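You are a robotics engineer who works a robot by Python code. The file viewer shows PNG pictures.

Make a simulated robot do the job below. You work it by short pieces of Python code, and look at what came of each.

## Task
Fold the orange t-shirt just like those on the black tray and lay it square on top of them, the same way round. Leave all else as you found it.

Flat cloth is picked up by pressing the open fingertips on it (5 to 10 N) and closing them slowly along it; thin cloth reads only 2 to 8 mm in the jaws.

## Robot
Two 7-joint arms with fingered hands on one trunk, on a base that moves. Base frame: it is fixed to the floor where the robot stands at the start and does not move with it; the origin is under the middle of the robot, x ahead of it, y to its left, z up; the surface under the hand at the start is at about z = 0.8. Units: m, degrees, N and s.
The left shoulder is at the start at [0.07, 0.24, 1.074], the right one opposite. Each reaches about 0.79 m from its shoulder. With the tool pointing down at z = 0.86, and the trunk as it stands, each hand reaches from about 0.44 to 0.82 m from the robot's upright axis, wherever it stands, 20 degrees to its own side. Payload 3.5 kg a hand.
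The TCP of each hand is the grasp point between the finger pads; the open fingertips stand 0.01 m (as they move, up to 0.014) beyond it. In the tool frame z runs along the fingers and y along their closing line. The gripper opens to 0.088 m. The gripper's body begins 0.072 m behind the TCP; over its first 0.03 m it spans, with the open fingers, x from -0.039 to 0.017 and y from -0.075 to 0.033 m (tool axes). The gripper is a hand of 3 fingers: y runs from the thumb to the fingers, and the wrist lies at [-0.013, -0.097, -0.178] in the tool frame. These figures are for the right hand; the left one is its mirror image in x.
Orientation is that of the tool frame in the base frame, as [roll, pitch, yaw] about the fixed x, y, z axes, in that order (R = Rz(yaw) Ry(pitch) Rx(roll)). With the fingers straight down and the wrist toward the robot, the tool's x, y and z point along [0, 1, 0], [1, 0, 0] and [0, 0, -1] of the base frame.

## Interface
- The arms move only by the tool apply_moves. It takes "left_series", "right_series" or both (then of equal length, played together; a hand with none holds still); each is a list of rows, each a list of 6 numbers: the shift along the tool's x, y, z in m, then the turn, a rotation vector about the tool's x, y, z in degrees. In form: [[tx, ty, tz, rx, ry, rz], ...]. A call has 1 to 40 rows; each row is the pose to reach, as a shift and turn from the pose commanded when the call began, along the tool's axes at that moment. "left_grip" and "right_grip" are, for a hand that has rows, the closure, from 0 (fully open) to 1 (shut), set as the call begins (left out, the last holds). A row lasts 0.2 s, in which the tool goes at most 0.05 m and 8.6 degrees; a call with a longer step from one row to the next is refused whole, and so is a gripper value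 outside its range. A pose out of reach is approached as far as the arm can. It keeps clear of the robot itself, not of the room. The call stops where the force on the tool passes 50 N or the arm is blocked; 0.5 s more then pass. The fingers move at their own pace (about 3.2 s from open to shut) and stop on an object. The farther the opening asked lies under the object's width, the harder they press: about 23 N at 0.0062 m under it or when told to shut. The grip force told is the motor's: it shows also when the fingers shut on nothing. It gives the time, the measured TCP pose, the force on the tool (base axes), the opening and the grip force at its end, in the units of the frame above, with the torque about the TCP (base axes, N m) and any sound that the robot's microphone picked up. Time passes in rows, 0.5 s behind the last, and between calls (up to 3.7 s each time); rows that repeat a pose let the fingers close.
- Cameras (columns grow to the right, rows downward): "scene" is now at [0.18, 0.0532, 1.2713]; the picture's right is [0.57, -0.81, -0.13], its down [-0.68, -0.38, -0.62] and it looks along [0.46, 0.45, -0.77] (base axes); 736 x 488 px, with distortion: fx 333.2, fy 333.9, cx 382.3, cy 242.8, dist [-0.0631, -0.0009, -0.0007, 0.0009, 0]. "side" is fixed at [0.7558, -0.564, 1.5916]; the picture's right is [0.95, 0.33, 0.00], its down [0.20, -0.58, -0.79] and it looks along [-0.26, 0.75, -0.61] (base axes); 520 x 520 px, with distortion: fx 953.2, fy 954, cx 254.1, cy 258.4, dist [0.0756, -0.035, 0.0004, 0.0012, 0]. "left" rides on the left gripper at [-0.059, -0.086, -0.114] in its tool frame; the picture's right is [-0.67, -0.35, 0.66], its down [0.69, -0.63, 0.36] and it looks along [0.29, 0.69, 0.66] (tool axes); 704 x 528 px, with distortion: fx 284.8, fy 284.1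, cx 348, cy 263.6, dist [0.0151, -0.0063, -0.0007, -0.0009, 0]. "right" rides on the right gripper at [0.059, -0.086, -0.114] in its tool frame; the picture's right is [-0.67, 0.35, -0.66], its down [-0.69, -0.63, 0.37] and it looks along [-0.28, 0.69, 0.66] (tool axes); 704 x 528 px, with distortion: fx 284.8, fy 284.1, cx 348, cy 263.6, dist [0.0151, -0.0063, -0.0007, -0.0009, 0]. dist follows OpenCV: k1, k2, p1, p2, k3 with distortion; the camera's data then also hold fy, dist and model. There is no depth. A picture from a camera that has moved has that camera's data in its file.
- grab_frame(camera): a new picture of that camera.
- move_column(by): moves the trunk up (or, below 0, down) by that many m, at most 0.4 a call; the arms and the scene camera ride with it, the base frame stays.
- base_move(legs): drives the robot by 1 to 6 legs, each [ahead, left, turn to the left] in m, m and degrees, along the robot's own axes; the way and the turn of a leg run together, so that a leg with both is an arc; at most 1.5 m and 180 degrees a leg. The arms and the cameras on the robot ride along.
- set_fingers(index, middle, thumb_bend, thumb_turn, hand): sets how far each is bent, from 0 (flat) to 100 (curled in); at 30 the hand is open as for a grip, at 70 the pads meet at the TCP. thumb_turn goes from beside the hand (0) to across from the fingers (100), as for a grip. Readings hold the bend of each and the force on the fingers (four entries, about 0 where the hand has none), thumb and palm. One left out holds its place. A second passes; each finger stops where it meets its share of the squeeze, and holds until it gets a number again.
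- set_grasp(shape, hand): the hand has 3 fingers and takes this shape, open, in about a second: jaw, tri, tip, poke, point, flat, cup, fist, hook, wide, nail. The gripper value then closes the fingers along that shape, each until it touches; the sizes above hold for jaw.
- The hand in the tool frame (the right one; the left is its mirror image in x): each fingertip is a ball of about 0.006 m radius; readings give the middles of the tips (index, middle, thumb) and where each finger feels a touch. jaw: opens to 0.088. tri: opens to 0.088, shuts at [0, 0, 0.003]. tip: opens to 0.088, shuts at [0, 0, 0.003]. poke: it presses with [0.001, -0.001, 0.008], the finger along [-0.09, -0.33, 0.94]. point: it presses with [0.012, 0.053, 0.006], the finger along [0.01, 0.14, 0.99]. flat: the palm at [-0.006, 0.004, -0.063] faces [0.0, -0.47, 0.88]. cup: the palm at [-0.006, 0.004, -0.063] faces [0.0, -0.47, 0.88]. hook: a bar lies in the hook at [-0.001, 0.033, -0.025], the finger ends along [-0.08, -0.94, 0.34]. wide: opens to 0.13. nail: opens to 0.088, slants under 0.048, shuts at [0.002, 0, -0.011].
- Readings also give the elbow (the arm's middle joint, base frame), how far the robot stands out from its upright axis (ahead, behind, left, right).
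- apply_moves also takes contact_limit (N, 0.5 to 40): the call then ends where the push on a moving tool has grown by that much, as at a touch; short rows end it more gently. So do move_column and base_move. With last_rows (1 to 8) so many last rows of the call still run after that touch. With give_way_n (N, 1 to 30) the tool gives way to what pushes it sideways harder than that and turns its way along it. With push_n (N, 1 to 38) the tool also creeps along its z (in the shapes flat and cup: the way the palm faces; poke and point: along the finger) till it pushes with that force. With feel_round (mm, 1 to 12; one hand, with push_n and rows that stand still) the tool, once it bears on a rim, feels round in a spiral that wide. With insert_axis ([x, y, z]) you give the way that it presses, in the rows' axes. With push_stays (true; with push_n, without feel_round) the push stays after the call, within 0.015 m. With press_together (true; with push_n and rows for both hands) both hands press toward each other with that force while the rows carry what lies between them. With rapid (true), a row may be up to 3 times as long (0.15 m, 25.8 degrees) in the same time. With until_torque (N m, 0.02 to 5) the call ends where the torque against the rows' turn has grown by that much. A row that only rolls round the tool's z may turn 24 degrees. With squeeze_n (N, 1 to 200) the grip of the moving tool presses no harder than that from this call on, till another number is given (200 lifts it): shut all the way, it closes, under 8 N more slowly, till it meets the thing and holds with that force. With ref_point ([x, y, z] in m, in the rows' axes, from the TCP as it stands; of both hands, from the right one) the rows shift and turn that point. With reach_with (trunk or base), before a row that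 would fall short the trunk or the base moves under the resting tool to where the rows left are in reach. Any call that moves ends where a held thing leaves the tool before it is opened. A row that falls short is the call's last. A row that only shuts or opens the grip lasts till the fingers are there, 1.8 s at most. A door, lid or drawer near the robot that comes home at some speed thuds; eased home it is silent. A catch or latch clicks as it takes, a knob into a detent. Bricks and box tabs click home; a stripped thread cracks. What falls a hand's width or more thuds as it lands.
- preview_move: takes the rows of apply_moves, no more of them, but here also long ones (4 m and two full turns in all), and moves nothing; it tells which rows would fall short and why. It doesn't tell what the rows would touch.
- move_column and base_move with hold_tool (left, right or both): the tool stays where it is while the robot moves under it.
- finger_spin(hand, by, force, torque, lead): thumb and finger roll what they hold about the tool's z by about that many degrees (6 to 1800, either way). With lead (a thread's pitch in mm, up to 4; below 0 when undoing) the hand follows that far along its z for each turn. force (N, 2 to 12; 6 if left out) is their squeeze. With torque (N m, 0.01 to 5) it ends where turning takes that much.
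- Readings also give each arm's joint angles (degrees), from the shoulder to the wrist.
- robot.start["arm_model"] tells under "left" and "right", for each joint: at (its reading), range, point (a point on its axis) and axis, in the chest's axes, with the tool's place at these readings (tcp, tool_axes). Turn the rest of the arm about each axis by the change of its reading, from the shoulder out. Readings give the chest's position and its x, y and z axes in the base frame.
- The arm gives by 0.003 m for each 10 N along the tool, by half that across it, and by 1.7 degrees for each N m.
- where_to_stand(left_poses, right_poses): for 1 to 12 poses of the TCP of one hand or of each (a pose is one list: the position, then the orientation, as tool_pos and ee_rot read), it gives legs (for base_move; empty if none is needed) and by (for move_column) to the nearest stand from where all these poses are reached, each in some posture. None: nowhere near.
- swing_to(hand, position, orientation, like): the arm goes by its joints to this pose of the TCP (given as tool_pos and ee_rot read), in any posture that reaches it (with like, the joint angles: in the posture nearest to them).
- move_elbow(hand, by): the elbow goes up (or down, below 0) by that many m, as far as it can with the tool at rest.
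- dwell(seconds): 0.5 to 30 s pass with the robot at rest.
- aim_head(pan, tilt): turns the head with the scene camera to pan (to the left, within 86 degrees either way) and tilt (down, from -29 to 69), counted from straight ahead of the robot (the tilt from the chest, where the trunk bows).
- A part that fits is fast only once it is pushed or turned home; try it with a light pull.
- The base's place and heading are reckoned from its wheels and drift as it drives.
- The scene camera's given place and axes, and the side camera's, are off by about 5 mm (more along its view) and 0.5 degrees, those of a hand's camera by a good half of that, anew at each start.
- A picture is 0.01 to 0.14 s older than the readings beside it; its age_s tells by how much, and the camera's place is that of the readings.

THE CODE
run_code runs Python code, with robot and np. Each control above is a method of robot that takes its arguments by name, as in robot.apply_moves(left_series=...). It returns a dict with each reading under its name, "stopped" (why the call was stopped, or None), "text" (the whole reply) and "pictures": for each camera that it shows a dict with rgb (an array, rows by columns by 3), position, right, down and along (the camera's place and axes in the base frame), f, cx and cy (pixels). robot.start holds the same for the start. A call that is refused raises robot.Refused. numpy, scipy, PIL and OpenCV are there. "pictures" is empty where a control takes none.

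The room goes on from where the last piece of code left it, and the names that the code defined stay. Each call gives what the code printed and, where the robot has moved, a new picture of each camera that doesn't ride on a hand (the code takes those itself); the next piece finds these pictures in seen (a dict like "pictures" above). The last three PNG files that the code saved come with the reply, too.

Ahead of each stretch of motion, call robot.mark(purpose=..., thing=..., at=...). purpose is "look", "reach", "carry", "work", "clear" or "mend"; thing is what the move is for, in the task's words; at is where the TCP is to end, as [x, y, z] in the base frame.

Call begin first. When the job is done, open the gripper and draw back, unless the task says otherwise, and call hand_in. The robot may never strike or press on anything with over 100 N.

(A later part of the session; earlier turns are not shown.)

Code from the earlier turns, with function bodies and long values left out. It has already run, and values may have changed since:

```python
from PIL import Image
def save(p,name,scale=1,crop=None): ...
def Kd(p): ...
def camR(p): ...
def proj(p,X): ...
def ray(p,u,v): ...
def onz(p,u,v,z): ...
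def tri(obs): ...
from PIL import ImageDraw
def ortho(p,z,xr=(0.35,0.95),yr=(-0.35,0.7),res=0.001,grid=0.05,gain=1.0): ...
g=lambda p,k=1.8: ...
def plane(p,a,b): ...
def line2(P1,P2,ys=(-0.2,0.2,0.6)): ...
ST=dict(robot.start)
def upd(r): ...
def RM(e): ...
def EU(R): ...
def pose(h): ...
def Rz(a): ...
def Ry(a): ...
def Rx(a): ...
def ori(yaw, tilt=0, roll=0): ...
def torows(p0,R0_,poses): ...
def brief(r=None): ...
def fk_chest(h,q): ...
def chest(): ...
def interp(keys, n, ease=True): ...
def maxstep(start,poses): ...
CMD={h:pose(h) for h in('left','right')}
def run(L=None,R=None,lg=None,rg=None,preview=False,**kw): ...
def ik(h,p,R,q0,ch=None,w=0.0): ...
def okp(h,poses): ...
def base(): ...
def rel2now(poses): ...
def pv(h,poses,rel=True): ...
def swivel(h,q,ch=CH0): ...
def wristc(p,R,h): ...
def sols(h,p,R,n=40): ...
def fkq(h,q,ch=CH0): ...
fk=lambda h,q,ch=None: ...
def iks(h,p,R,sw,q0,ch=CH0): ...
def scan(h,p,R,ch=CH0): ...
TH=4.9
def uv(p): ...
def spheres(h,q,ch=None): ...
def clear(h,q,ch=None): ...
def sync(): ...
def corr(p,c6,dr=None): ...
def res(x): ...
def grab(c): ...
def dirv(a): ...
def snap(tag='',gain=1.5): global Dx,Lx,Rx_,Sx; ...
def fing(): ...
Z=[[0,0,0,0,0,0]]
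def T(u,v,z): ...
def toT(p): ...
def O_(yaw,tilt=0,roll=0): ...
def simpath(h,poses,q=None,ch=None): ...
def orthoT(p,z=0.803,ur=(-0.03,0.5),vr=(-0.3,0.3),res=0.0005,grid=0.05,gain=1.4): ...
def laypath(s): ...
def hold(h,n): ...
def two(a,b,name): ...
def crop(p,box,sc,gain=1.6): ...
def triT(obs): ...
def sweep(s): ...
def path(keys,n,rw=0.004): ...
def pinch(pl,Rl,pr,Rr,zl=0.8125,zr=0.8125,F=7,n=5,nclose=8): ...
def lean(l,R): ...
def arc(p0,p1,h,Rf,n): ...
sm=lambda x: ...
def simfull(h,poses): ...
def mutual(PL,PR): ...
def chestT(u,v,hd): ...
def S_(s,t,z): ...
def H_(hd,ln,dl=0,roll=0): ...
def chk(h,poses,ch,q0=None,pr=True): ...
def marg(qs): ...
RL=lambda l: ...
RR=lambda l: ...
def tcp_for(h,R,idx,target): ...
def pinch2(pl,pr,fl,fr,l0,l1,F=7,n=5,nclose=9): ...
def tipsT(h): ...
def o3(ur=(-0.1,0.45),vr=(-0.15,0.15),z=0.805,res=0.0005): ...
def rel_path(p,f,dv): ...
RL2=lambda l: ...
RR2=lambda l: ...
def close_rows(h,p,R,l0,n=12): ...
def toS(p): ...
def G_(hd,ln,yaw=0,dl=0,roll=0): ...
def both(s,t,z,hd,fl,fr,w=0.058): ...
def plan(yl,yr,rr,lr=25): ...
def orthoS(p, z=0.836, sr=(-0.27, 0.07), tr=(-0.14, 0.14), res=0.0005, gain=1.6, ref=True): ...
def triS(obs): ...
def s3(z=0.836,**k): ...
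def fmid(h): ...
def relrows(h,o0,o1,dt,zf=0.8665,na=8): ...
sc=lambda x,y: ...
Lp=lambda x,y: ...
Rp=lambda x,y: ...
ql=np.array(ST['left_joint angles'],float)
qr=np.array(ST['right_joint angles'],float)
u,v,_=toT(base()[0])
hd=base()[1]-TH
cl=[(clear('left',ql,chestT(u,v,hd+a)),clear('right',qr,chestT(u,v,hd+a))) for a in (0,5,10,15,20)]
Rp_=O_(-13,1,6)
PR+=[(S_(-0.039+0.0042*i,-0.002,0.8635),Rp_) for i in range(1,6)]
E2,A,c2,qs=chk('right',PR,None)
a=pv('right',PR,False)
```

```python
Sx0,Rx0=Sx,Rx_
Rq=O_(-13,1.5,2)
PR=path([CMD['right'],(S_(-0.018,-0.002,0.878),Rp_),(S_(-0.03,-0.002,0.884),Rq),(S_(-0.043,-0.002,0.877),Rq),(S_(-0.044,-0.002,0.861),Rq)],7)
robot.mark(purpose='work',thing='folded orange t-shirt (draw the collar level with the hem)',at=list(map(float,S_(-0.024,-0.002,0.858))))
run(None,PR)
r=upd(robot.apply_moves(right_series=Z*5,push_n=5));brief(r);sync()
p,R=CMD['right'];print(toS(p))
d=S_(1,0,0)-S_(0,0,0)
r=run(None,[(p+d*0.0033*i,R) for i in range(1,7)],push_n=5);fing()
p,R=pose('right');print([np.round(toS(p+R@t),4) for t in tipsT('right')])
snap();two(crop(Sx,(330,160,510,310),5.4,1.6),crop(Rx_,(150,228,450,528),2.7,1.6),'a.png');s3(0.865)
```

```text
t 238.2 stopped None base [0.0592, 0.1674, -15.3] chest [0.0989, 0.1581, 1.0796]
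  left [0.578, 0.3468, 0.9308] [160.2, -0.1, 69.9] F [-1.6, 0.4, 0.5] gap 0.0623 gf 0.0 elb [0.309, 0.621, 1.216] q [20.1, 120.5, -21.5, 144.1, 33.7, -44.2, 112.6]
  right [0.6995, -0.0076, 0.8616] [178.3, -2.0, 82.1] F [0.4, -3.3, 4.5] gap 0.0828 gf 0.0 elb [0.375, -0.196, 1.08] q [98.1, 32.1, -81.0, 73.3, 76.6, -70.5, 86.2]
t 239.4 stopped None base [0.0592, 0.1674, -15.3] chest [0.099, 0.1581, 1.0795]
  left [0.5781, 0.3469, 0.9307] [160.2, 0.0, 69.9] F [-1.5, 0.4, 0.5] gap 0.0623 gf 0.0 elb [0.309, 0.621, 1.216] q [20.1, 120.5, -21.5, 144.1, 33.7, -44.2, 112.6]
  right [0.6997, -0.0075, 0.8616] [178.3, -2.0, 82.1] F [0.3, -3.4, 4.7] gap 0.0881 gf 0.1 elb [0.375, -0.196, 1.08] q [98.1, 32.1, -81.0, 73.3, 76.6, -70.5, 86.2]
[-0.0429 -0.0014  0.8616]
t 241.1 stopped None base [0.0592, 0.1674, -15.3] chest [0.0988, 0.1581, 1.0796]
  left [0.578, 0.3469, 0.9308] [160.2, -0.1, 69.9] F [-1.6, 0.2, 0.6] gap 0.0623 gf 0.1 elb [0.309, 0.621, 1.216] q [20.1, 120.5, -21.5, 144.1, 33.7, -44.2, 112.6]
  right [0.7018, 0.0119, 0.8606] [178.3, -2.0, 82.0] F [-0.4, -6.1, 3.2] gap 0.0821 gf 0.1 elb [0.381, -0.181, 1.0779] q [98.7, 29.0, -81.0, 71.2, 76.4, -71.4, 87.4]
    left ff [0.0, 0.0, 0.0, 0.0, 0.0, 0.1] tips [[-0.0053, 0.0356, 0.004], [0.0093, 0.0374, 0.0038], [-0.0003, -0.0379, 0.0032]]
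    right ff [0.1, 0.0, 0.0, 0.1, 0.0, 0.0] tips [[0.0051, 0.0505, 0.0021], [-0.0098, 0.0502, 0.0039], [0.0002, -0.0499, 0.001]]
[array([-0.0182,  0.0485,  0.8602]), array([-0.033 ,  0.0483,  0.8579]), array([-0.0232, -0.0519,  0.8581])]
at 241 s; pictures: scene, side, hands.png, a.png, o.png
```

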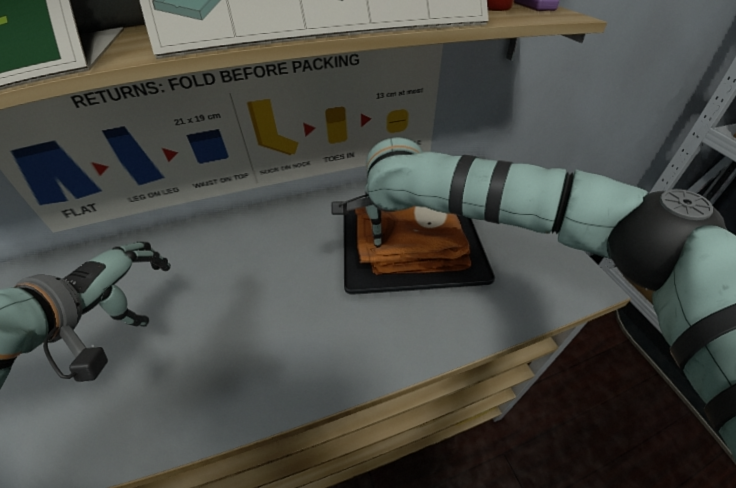

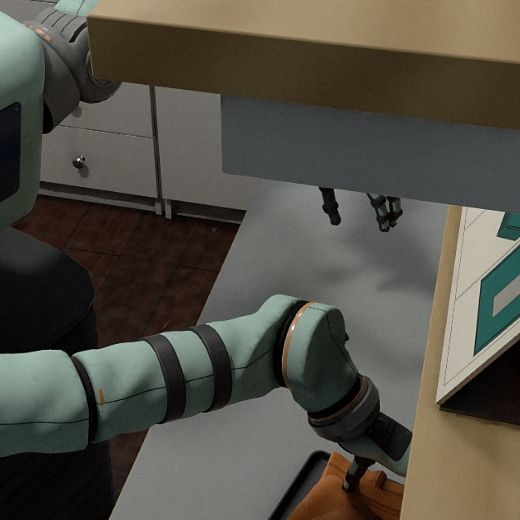

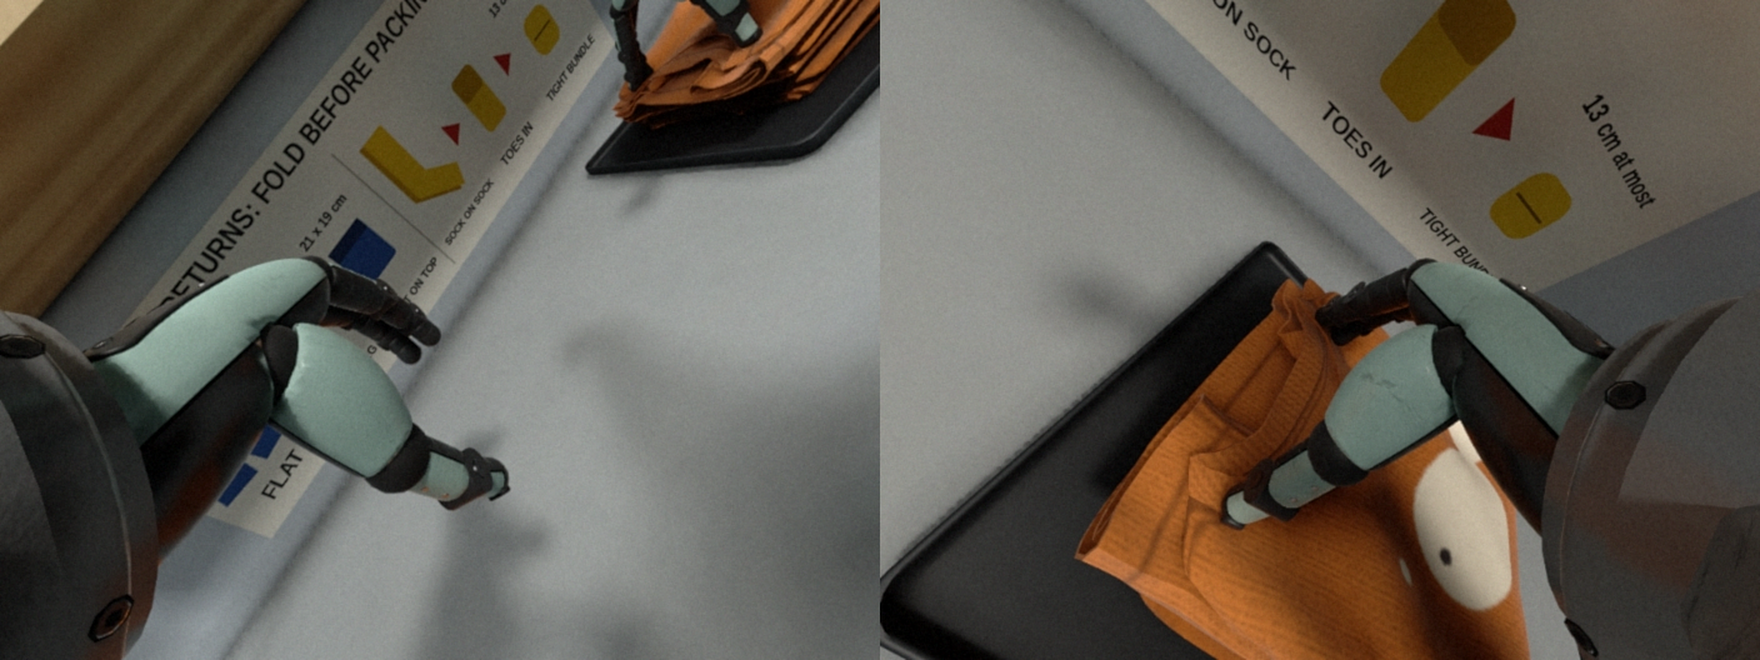

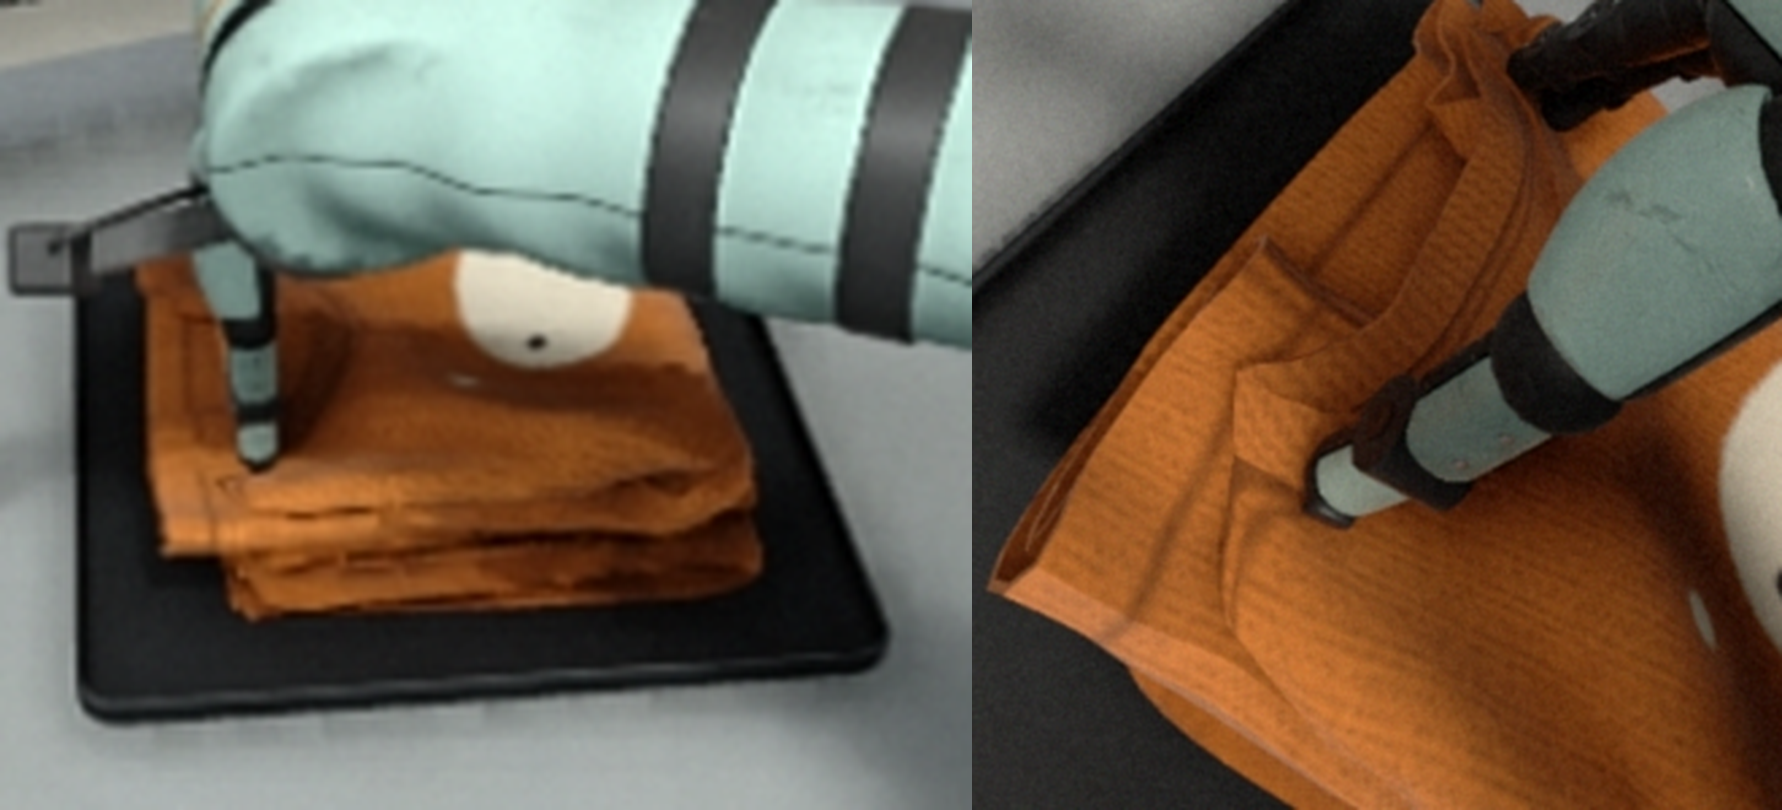

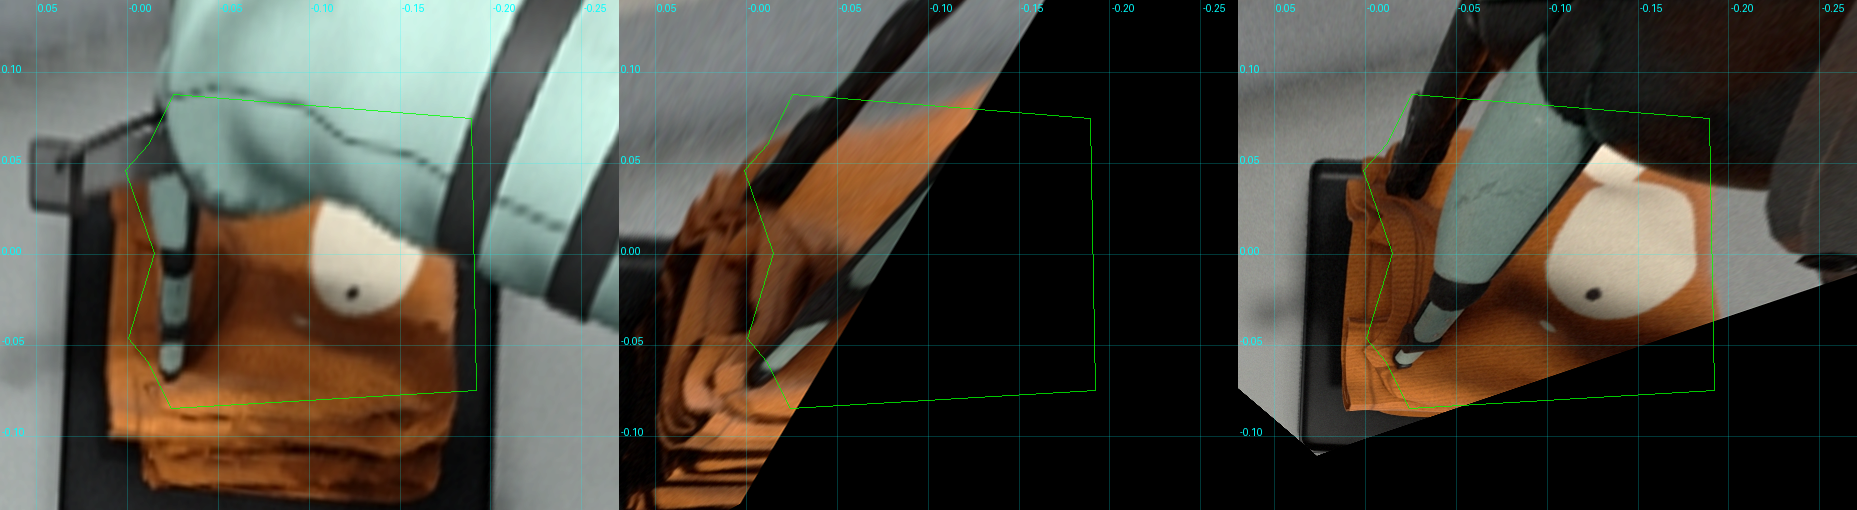

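```python
sync();p,R=CMD['right']
robot.mark(purpose='work',thing='folded orange t-shirt (draw the collar level with the hem)',at=list(map(float,p+d*0.014)))
r=run(None,[(p+d*0.0028*i,R) for i in range(1,6)],push_n=6);sync();print(toS(CMD['right'][0]))
p,R=CMD['right']
PR=path([CMD['right'],(p+d*0.003+[0,0,0.02],R),(S_(-0.06,-0.02,0.915),O_(-8,3,2)),(S_(-0.20,-0.06,0.935),O_(0,5,0))],12)
E2,A,c2,qs=chk('right',PR,None);print(E2,c2,marg(qs));a=pv('right',PR,False);print(a)
if 'every row' in a and c2[0]>0.035:
    robot.mark(purpose='clear',thing='folded orange t-shirt',at=list(map(float,PR[-1][0])))
    run(None,PR)
snap();two(crop(Sx,(330,160,510,310),5.4,1.6),crop(Rx_,(40,100,400,460),2.25,1.6),'a.png');s3(0.865)
```

```text
t 242.6 stopped None base [0.0592, 0.1674, -15.3] chest [0.0986, 0.158, 1.0796]
  left [0.5779, 0.3469, 0.9308] [160.2, -0.1, 69.9] F [-1.5, 0.3, 0.5] gap 0.0623 gf 0.2 elb [0.309, 0.621, 1.216] q [20.1, 120.5, -21.5, 144.1, 33.7, -44.2, 112.5]
  right [0.7041, 0.0256, 0.8585] [178.2, -1.9, 82.0] F [-0.6, -5.5, 3.7] gap 0.0752 gf 0.0 elb [0.385, -0.168, 1.076] q [99.0, 26.6, -81.0, 69.3, 76.0, -71.8, 88.1]
[-0.0095 -0.0017  0.8585]
6.768399308192921e-08 [0.065 0.091] 45.0
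every row is in reach
t 246.4 stopped None base [0.0592, 0.1674, -15.3] chest [0.0988, 0.1573, 1.0792]
  left [0.578, 0.3464, 0.9308] [160.2, -0.1, 69.9] F [-1.2, 0.7, 0.4] gap 0.0623 gf 0.1 elb [0.309, 0.621, 1.216] q [20.2, 120.7, -21.6, 144.1, 33.6, -44.0, 112.7]
  right [0.6195, -0.1544, 0.934] [175.5, -0.3, 94.5] F [-1.1, -2.7, -0.1] gap 0.0796 gf 0.0 elb [0.265, -0.332, 1.117] q [93.1, 66.2, -72.8, 99.7, 85.5, -63.4, 60.9]
at 247 s; pictures: scene, side, hands.png, a.png, o.png
```

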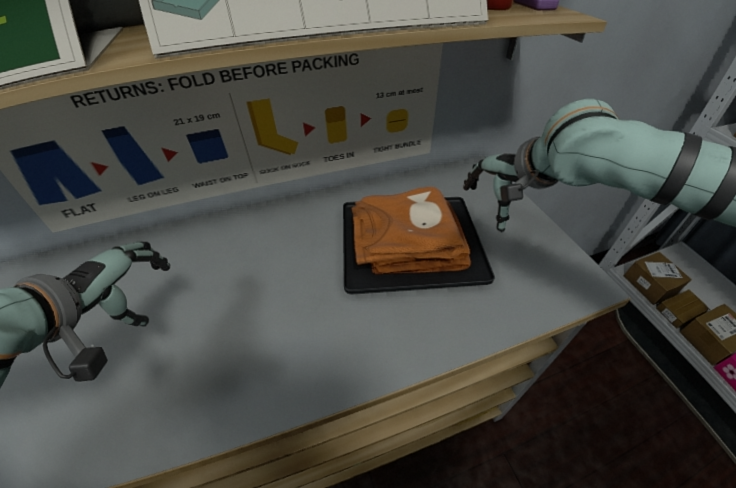

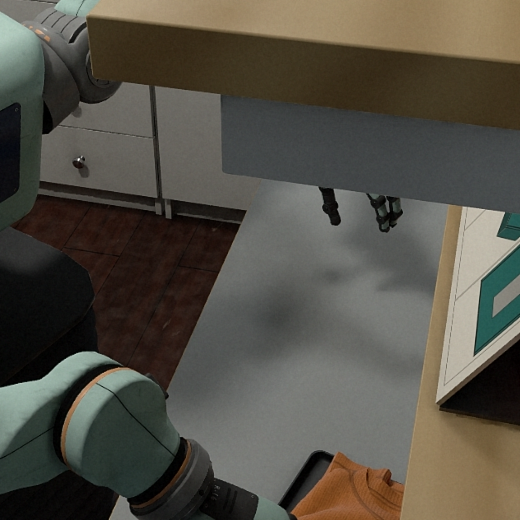

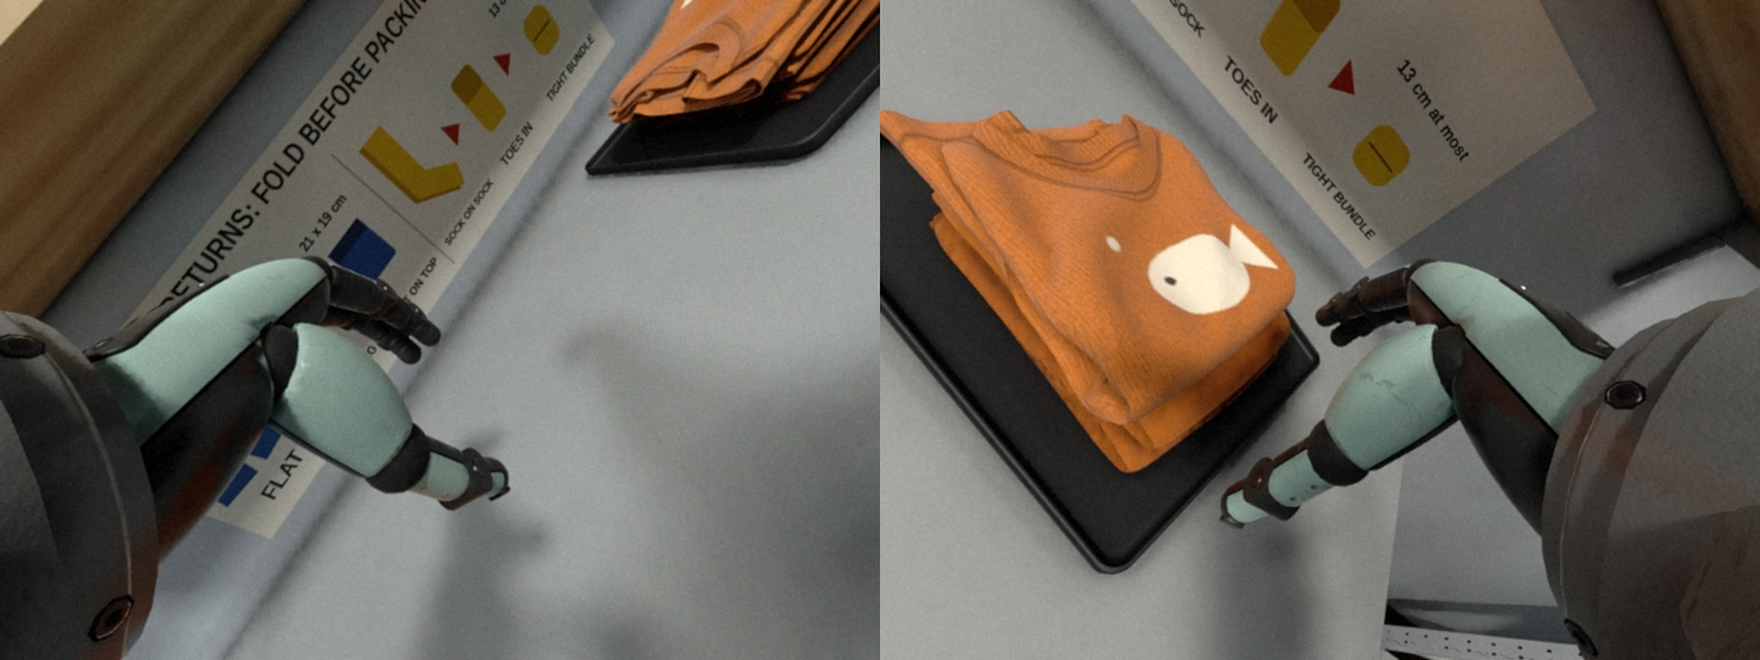

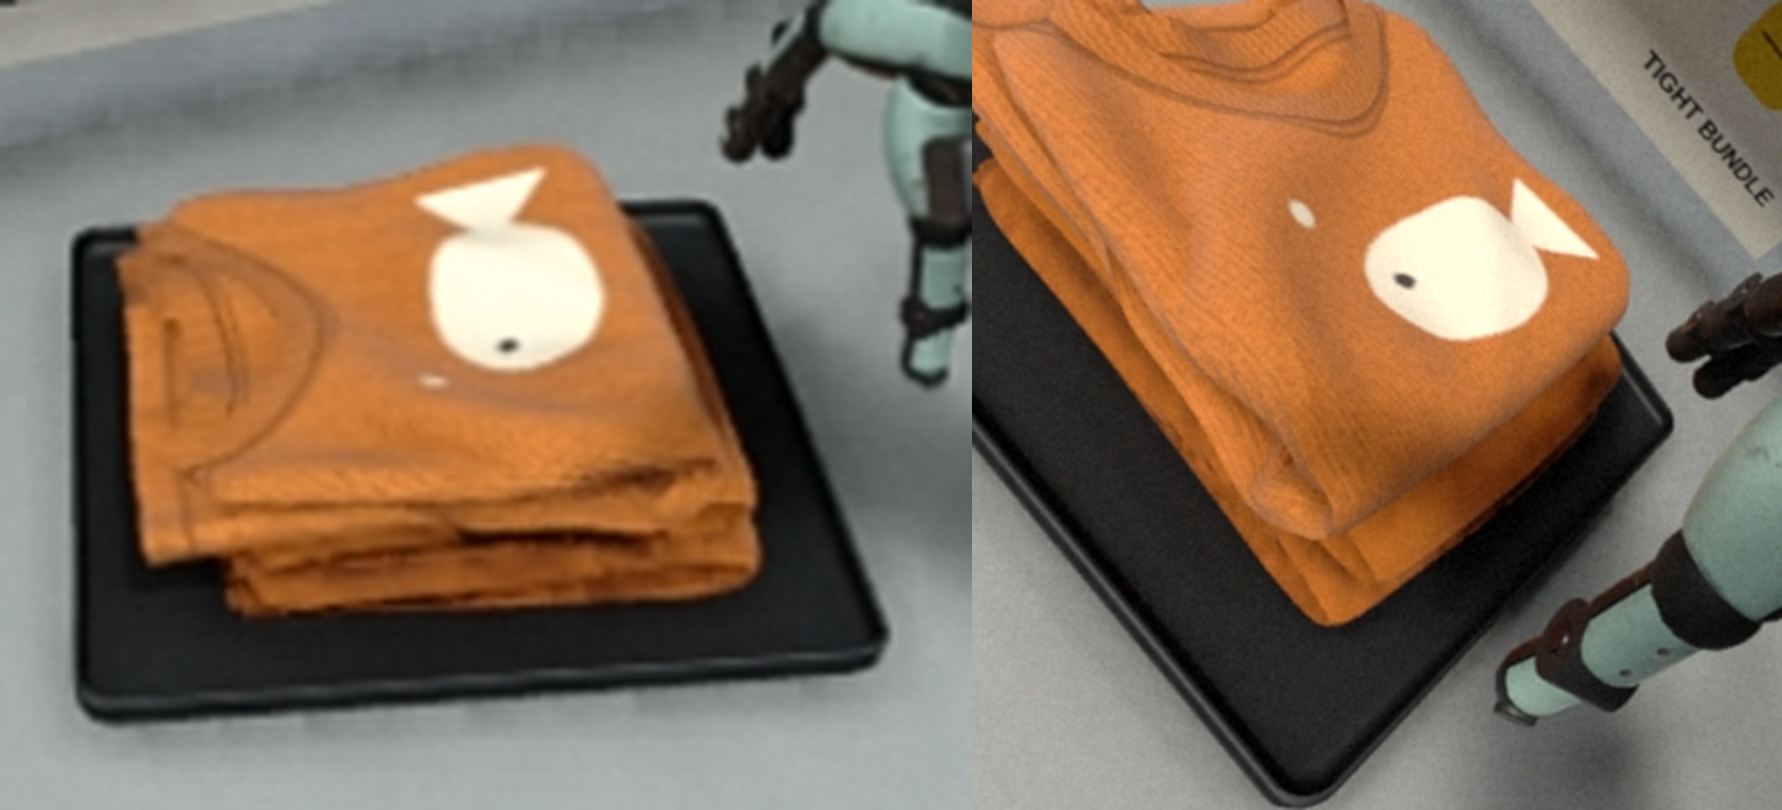

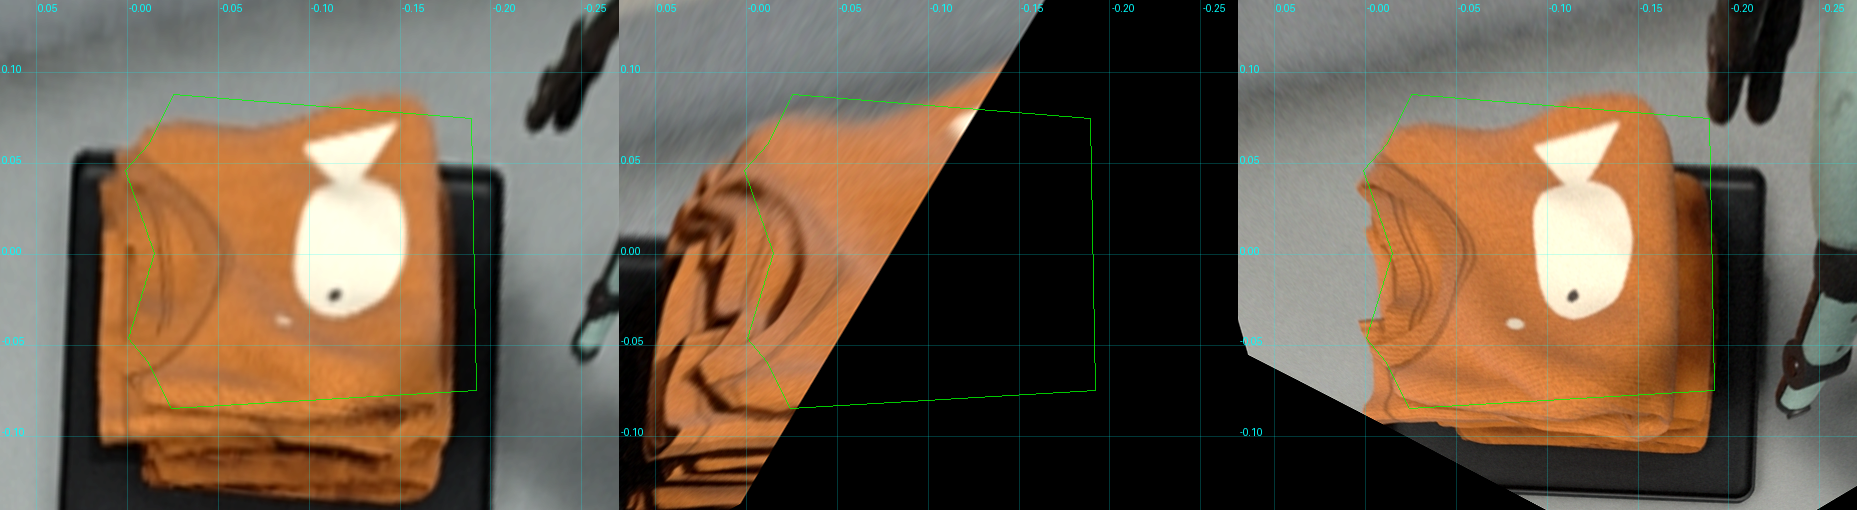

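```python
sc=lambda x,y:(Sx,330+x/5.4,160+y/5.4); Rq_=lambda x,y:(Rx_,40+(x-972)/2.25,100+y/2.25)
for nm,o in [('eye',[sc(508,346),Rq_(1404,281)]),('bubble',[sc(432,381),Rq_(1301,213)]),('tail fold',[sc(547,168),Rq_(1598,259)]),('tail collar',[sc(414,201),Rq_(1517,177)]),('neck low',[sc(328,318),Rq_(1345,124)]),('stack near fold corner',[sc(752,580),Rq_(1328,624)]),('packet near fold corner',[sc(750,503),Rq_(1335,530)])]:
    print(nm,triS(o))
def clamp_rows(R,t0=-0.003):
    f=lambda s,z:(S_(s,t0,z),R)
    return f
for yw,ro in ((65,-12),(55,-10),(60,-18)):
    Rc=O_(yw,42,ro)
    X=path([CMD['right'],(S_(-0.215,-0.03,0.905),O_(yw*0.6,28,ro*0.6)),(S_(-0.2,-0.006,0.873),Rc),(S_(-0.166,-0.003,0.864),Rc)],16)+[(S_(-0.16,-0.003,0.853),Rc),(S_(-0.18,-0.003,0.854),Rc),(S_(-0.22,-0.01,0.875),Rc)]
    E2,A,c2,qs=chk('right',X,None);print(yw,ro,round(E2,4),c2,marg(qs),np.round(qs[-2]),maxstep(CMD['right'],X[:16]),pv('right',X,False))
    p=X[-2][0];print([np.round(toS(p+Rc@np.array(t)),3) for t in ([0.059,-0.086,-0.114],[0.017,-0.075,-0.072],[0.017,-0.075,-0.102],[0,-0.03,-0.02],[0,-0.045,-0.05])])
```

```text
eye (array([-0.1138, -0.0228,  0.8652]), array([[ 0.1,  0.2],
       [ 0.3, -0.3]]))
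bubble (array([-0.0839, -0.0411,  0.8698]), array([[ 0.1,  0.1],
       [ 0.3, -0.3]]))
tail fold (array([-0.1422,  0.0498,  0.8823]), array([[-0. ,  0.3],
       [ 0.6, -0.4]]))
tail collar (array([-0.0944,  0.0521,  0.871 ]), array([[-0. , -0.1],
       [-0.2,  0.1]]))
neck low (array([-0.0552, -0.0008,  0.8653]), array([[-0. , -0.1],
       [-0.2,  0.1]]))
stack near fold corner (array([-0.1902, -0.0875,  0.8081]), array([[-0.1, -0.1],
       [-0. ,  0.4]]))
packet near fold corner (array([-0.1707, -0.0964,  0.8652]), array([[-2.8, -2.3],
       [-2.9, 10.8]]))
65 -12 0.0 [0.119 0.039] 8.0 [ 67.  35. -29.  41. 152. -80. -75.] (np.float64(0.015978341802097878), np.float64(6.663770674182109)) every row is in reach
[array([-0.291, -0.11 ,  0.87 ]), array([-0.272, -0.055,  0.854]), array([-0.29 , -0.065,  0.875]), array([-0.214, -0.014,  0.848]), array([-0.243, -0.027,  0.86 ])]
55 -10 0.0 [0.119 0.041] 17.0 [ 60.  38. -28.  56. 144. -63. -71.] (np.float64(0.014935447283769304), np.float64(6.027351773435107)) every row is in reach
[array([-0.273, -0.125,  0.872]), array([-0.263, -0.068,  0.854]), array([-0.279, -0.08 ,  0.876]), array([-0.212, -0.02 ,  0.849]), array([-0.238, -0.036,  0.86 ])]
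60 -18 0.0 [0.119 0.032] 18.0 [ 58.  39. -27.  59. 143. -60. -77.] (np.float64(0.015309689095220076), np.float64(6.258647875429724)) every row is in reach
[array([-0.272, -0.127,  0.863]), array([-0.263, -0.068,  0.851]), array([-0.278, -0.083,  0.872]), array([-0.212, -0.019,  0.848]), array([-0.238, -0.037,  0.859])]
at 250 s; pictures: scene, side
```

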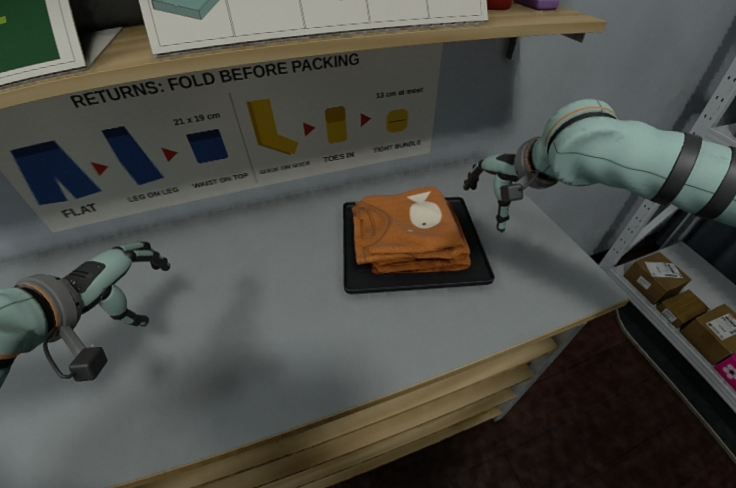

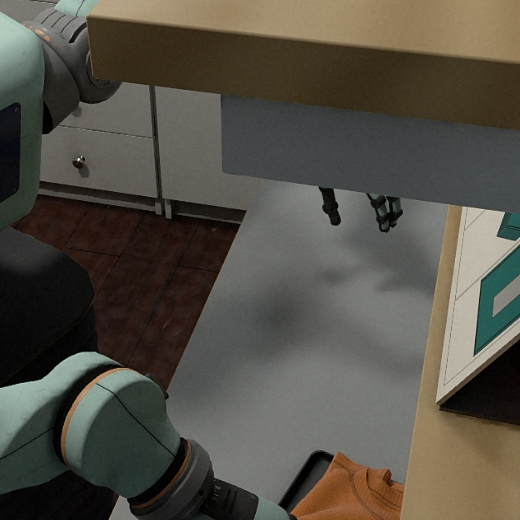

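```python
Rc=O_(62,42,-11)
PR=path([CMD['right'],(S_(-0.215,-0.035,0.908),O_(36,28,-6)),(S_(-0.198,-0.012,0.879),Rc),(S_(-0.163,-0.002,0.8695),Rc)],16)
print(maxstep(CMD['right'],PR))
print([np.round(toS(p+R@np.array([0,-0.0285,0.003])),3).tolist() for p,R in PR[8:]]);print([np.round(toS(p+R@np.array([0,0.0285,0.003])),3).tolist() for p,R in PR[8:]])
E2,A,c2,qs=chk('right',PR,None);print(E2,c2,marg(qs));a=pv('right',PR,False);print(a)
if 'every row' in a and c2[0]>0.035:
    robot.mark(purpose='reach',thing='fold end of the folded orange t-shirt',at=list(map(float,PR[-1][0])))
    run(None,PR,rg=0.49)
    p,R=pose('right');print([np.round(toS(p+R@t),4) for t in tipsT('right')])
    snap();two(crop(Sx,(350,160,530,310),5.4,1.6),crop(Rx_,(100,168,460,528),2.25,1.6),'a.png')
```

```text
(np.float64(0.015728665061497907), np.float64(6.5095306556120685))
[[-0.233, -0.046, 0.887], [-0.231, -0.039, 0.88], [-0.228, -0.032, 0.872], [-0.223, -0.024, 0.865], [-0.218, -0.018, 0.859], [-0.208, -0.013, 0.854], [-0.193, -0.009, 0.851], [-0.182, -0.006, 0.848]]
[[-0.194, -0.016, 0.916], [-0.191, -0.014, 0.911], [-0.186, -0.011, 0.906], [-0.182, -0.009, 0.901], [-0.177, -0.006, 0.897], [-0.167, -0.002, 0.892], [-0.152, 0.002, 0.889], [-0.141, 0.005, 0.886]]
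3.177399814195916e-07 [0.119 0.057] 14.0
every row is in reach
t 255.5 stopped None base [0.0592, 0.1674, -15.3] chest [0.0988, 0.1574, 1.0794]
  left [0.5779, 0.3463, 0.9309] [160.2, -0.1, 69.8] F [-0.9, 0.1, 0.2] gap 0.0623 gf 0.1 elb [0.309, 0.621, 1.216] q [20.2, 120.7, -21.6, 144.1, 33.6, -44.0, 112.7]
  right [0.6826, -0.1262, 0.8682] [137.7, 8.0, 149.6] F [-0.6, -6.8, 2.6] gap 0.0446 gf 0.0 elb [0.301, -0.254, 0.941] q [63.6, 34.4, -23.5, 51.0, 142.4, -74.2, -68.0]
[array([-0.1389,  0.0012,  0.8843]), array([-0.1437,  0.013 ,  0.8862]), array([-0.1825, -0.0068,  0.8469])]
at 256 s; pictures: scene, side, hands.png, a.png
```

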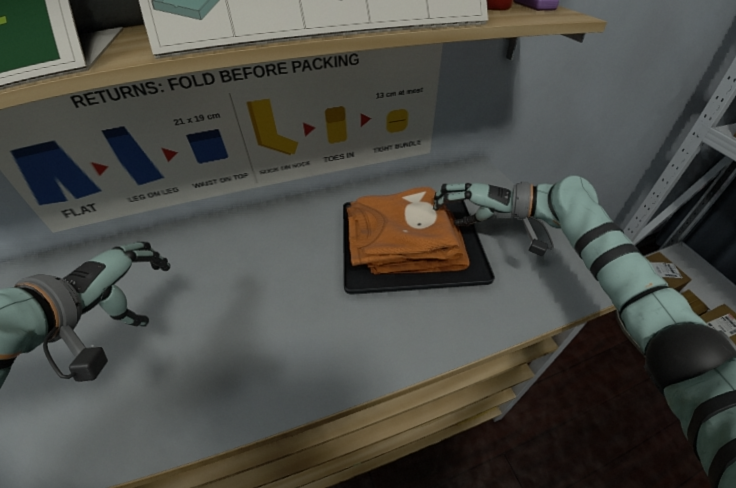

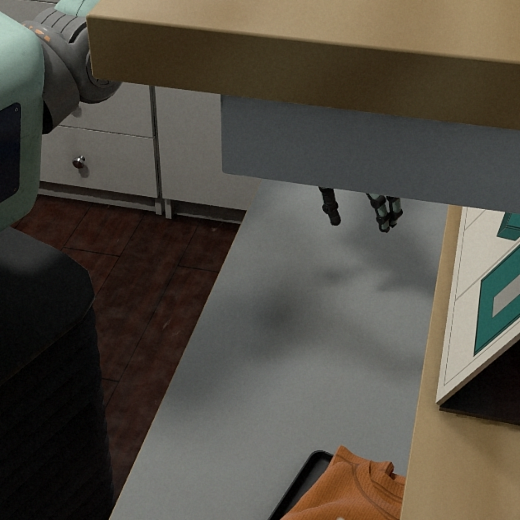

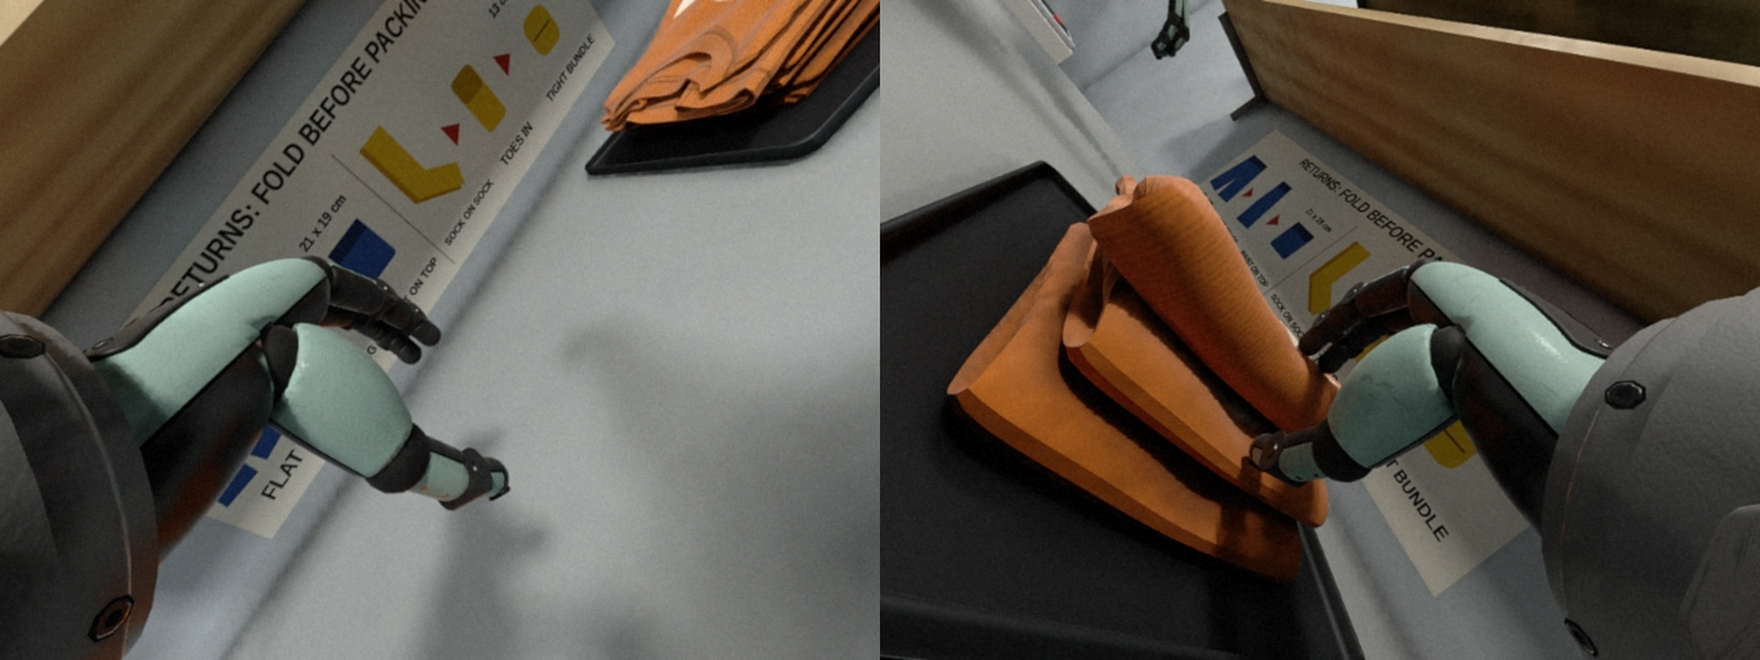

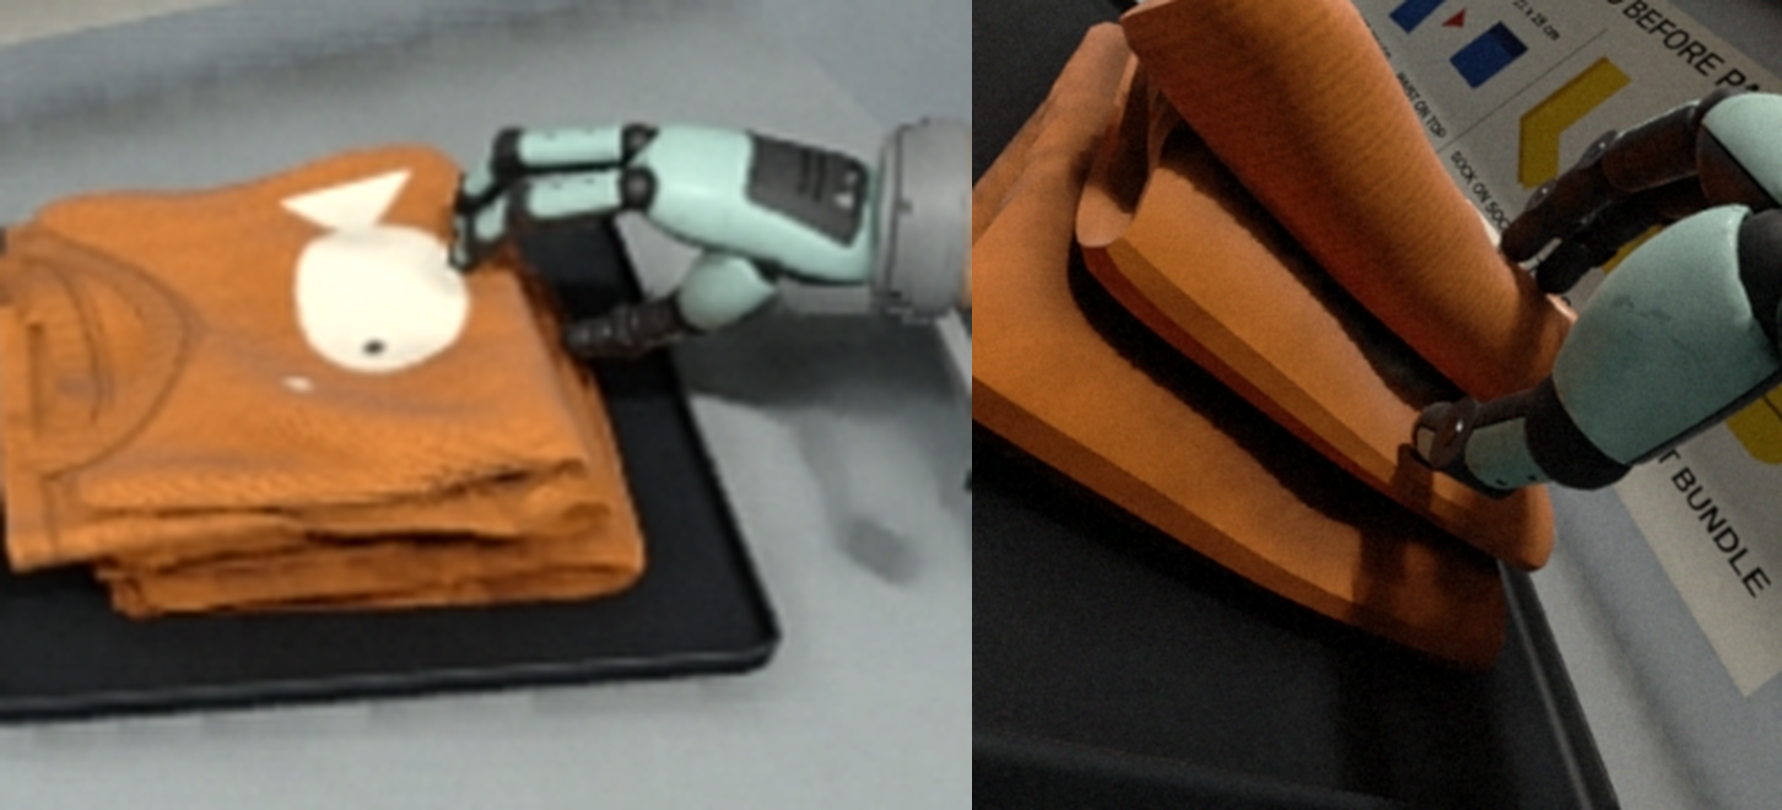

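```python
fing();print(ST['right_wrist_force'],ST['text'][:600])
box=(335,215,505,300)
a=crop(Sx0,box,10,2.0);b=crop(Sx,box,10,2.0)
im=Image.new('RGB',(1700,1700));im.paste(a,(0,0));im.paste(b,(0,850));d_=ImageDraw.Draw(im)
for x in range(0,1700,100): d_.line([(x,0),(x,1700)],fill=(0,255,255),width=1) if x%200==0 else None
im.save('a.png')
crop(Rx_,(30,120,400,500),3.5,2.0).save('b.png')
```

```text
left ff [0.0, 0.0, 0.1, 0.0, 0.1, 0.0] tips [[-0.0053, 0.0356, 0.004], [0.0093, 0.0374, 0.0038], [-0.0003, -0.0379, 0.0032]]
    right ff [0.1, 0.1, 0.1, 0.0, 1.2, 0.0] tips [[0.0042, 0.0285, 0.0031], [-0.0087, 0.0286, 0.0031], [0.0003, -0.0294, 0.0023]]
[-0.6, -6.8, 2.6] t: 255.5
left_tool_pos: [0.5779, 0.3463, 0.9309]
left_ee_rot: [160.2, -0.1, 69.8]
left_wrist_force: [-0.9, 0.1, 0.2]
left_ft_torque: [-0.12, -0.16, -0.07]
left_finger_gap: 0.0623
left_finger_force: 0.1
left_shape: jaw
left_bend: [42.0, 42.0, 42.0, 99.0]
left_finger forces: [0.0, 0.0, 0.1, 0.0, 0.1, 0.0]
left_fingertips: [[-0.0053, 0.0356, 0.004], [0.0093, 0.0374, 0.0038], [-0.0003, -0.0379, 0.0032]]
left_joint angles: [20.2, 120.7, -21.6, 144.1, 33.6, -44.0, 112.7]
left_elbow: [0.309, 0.621, 1.216]
right_tool_pos: [0.6826, -0.1262, 0.8682]
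right_ee_rot: [137.7, 8.0, 149.6]
right_wrist_force: [
at 256 s; pictures: a.png, b.png
```

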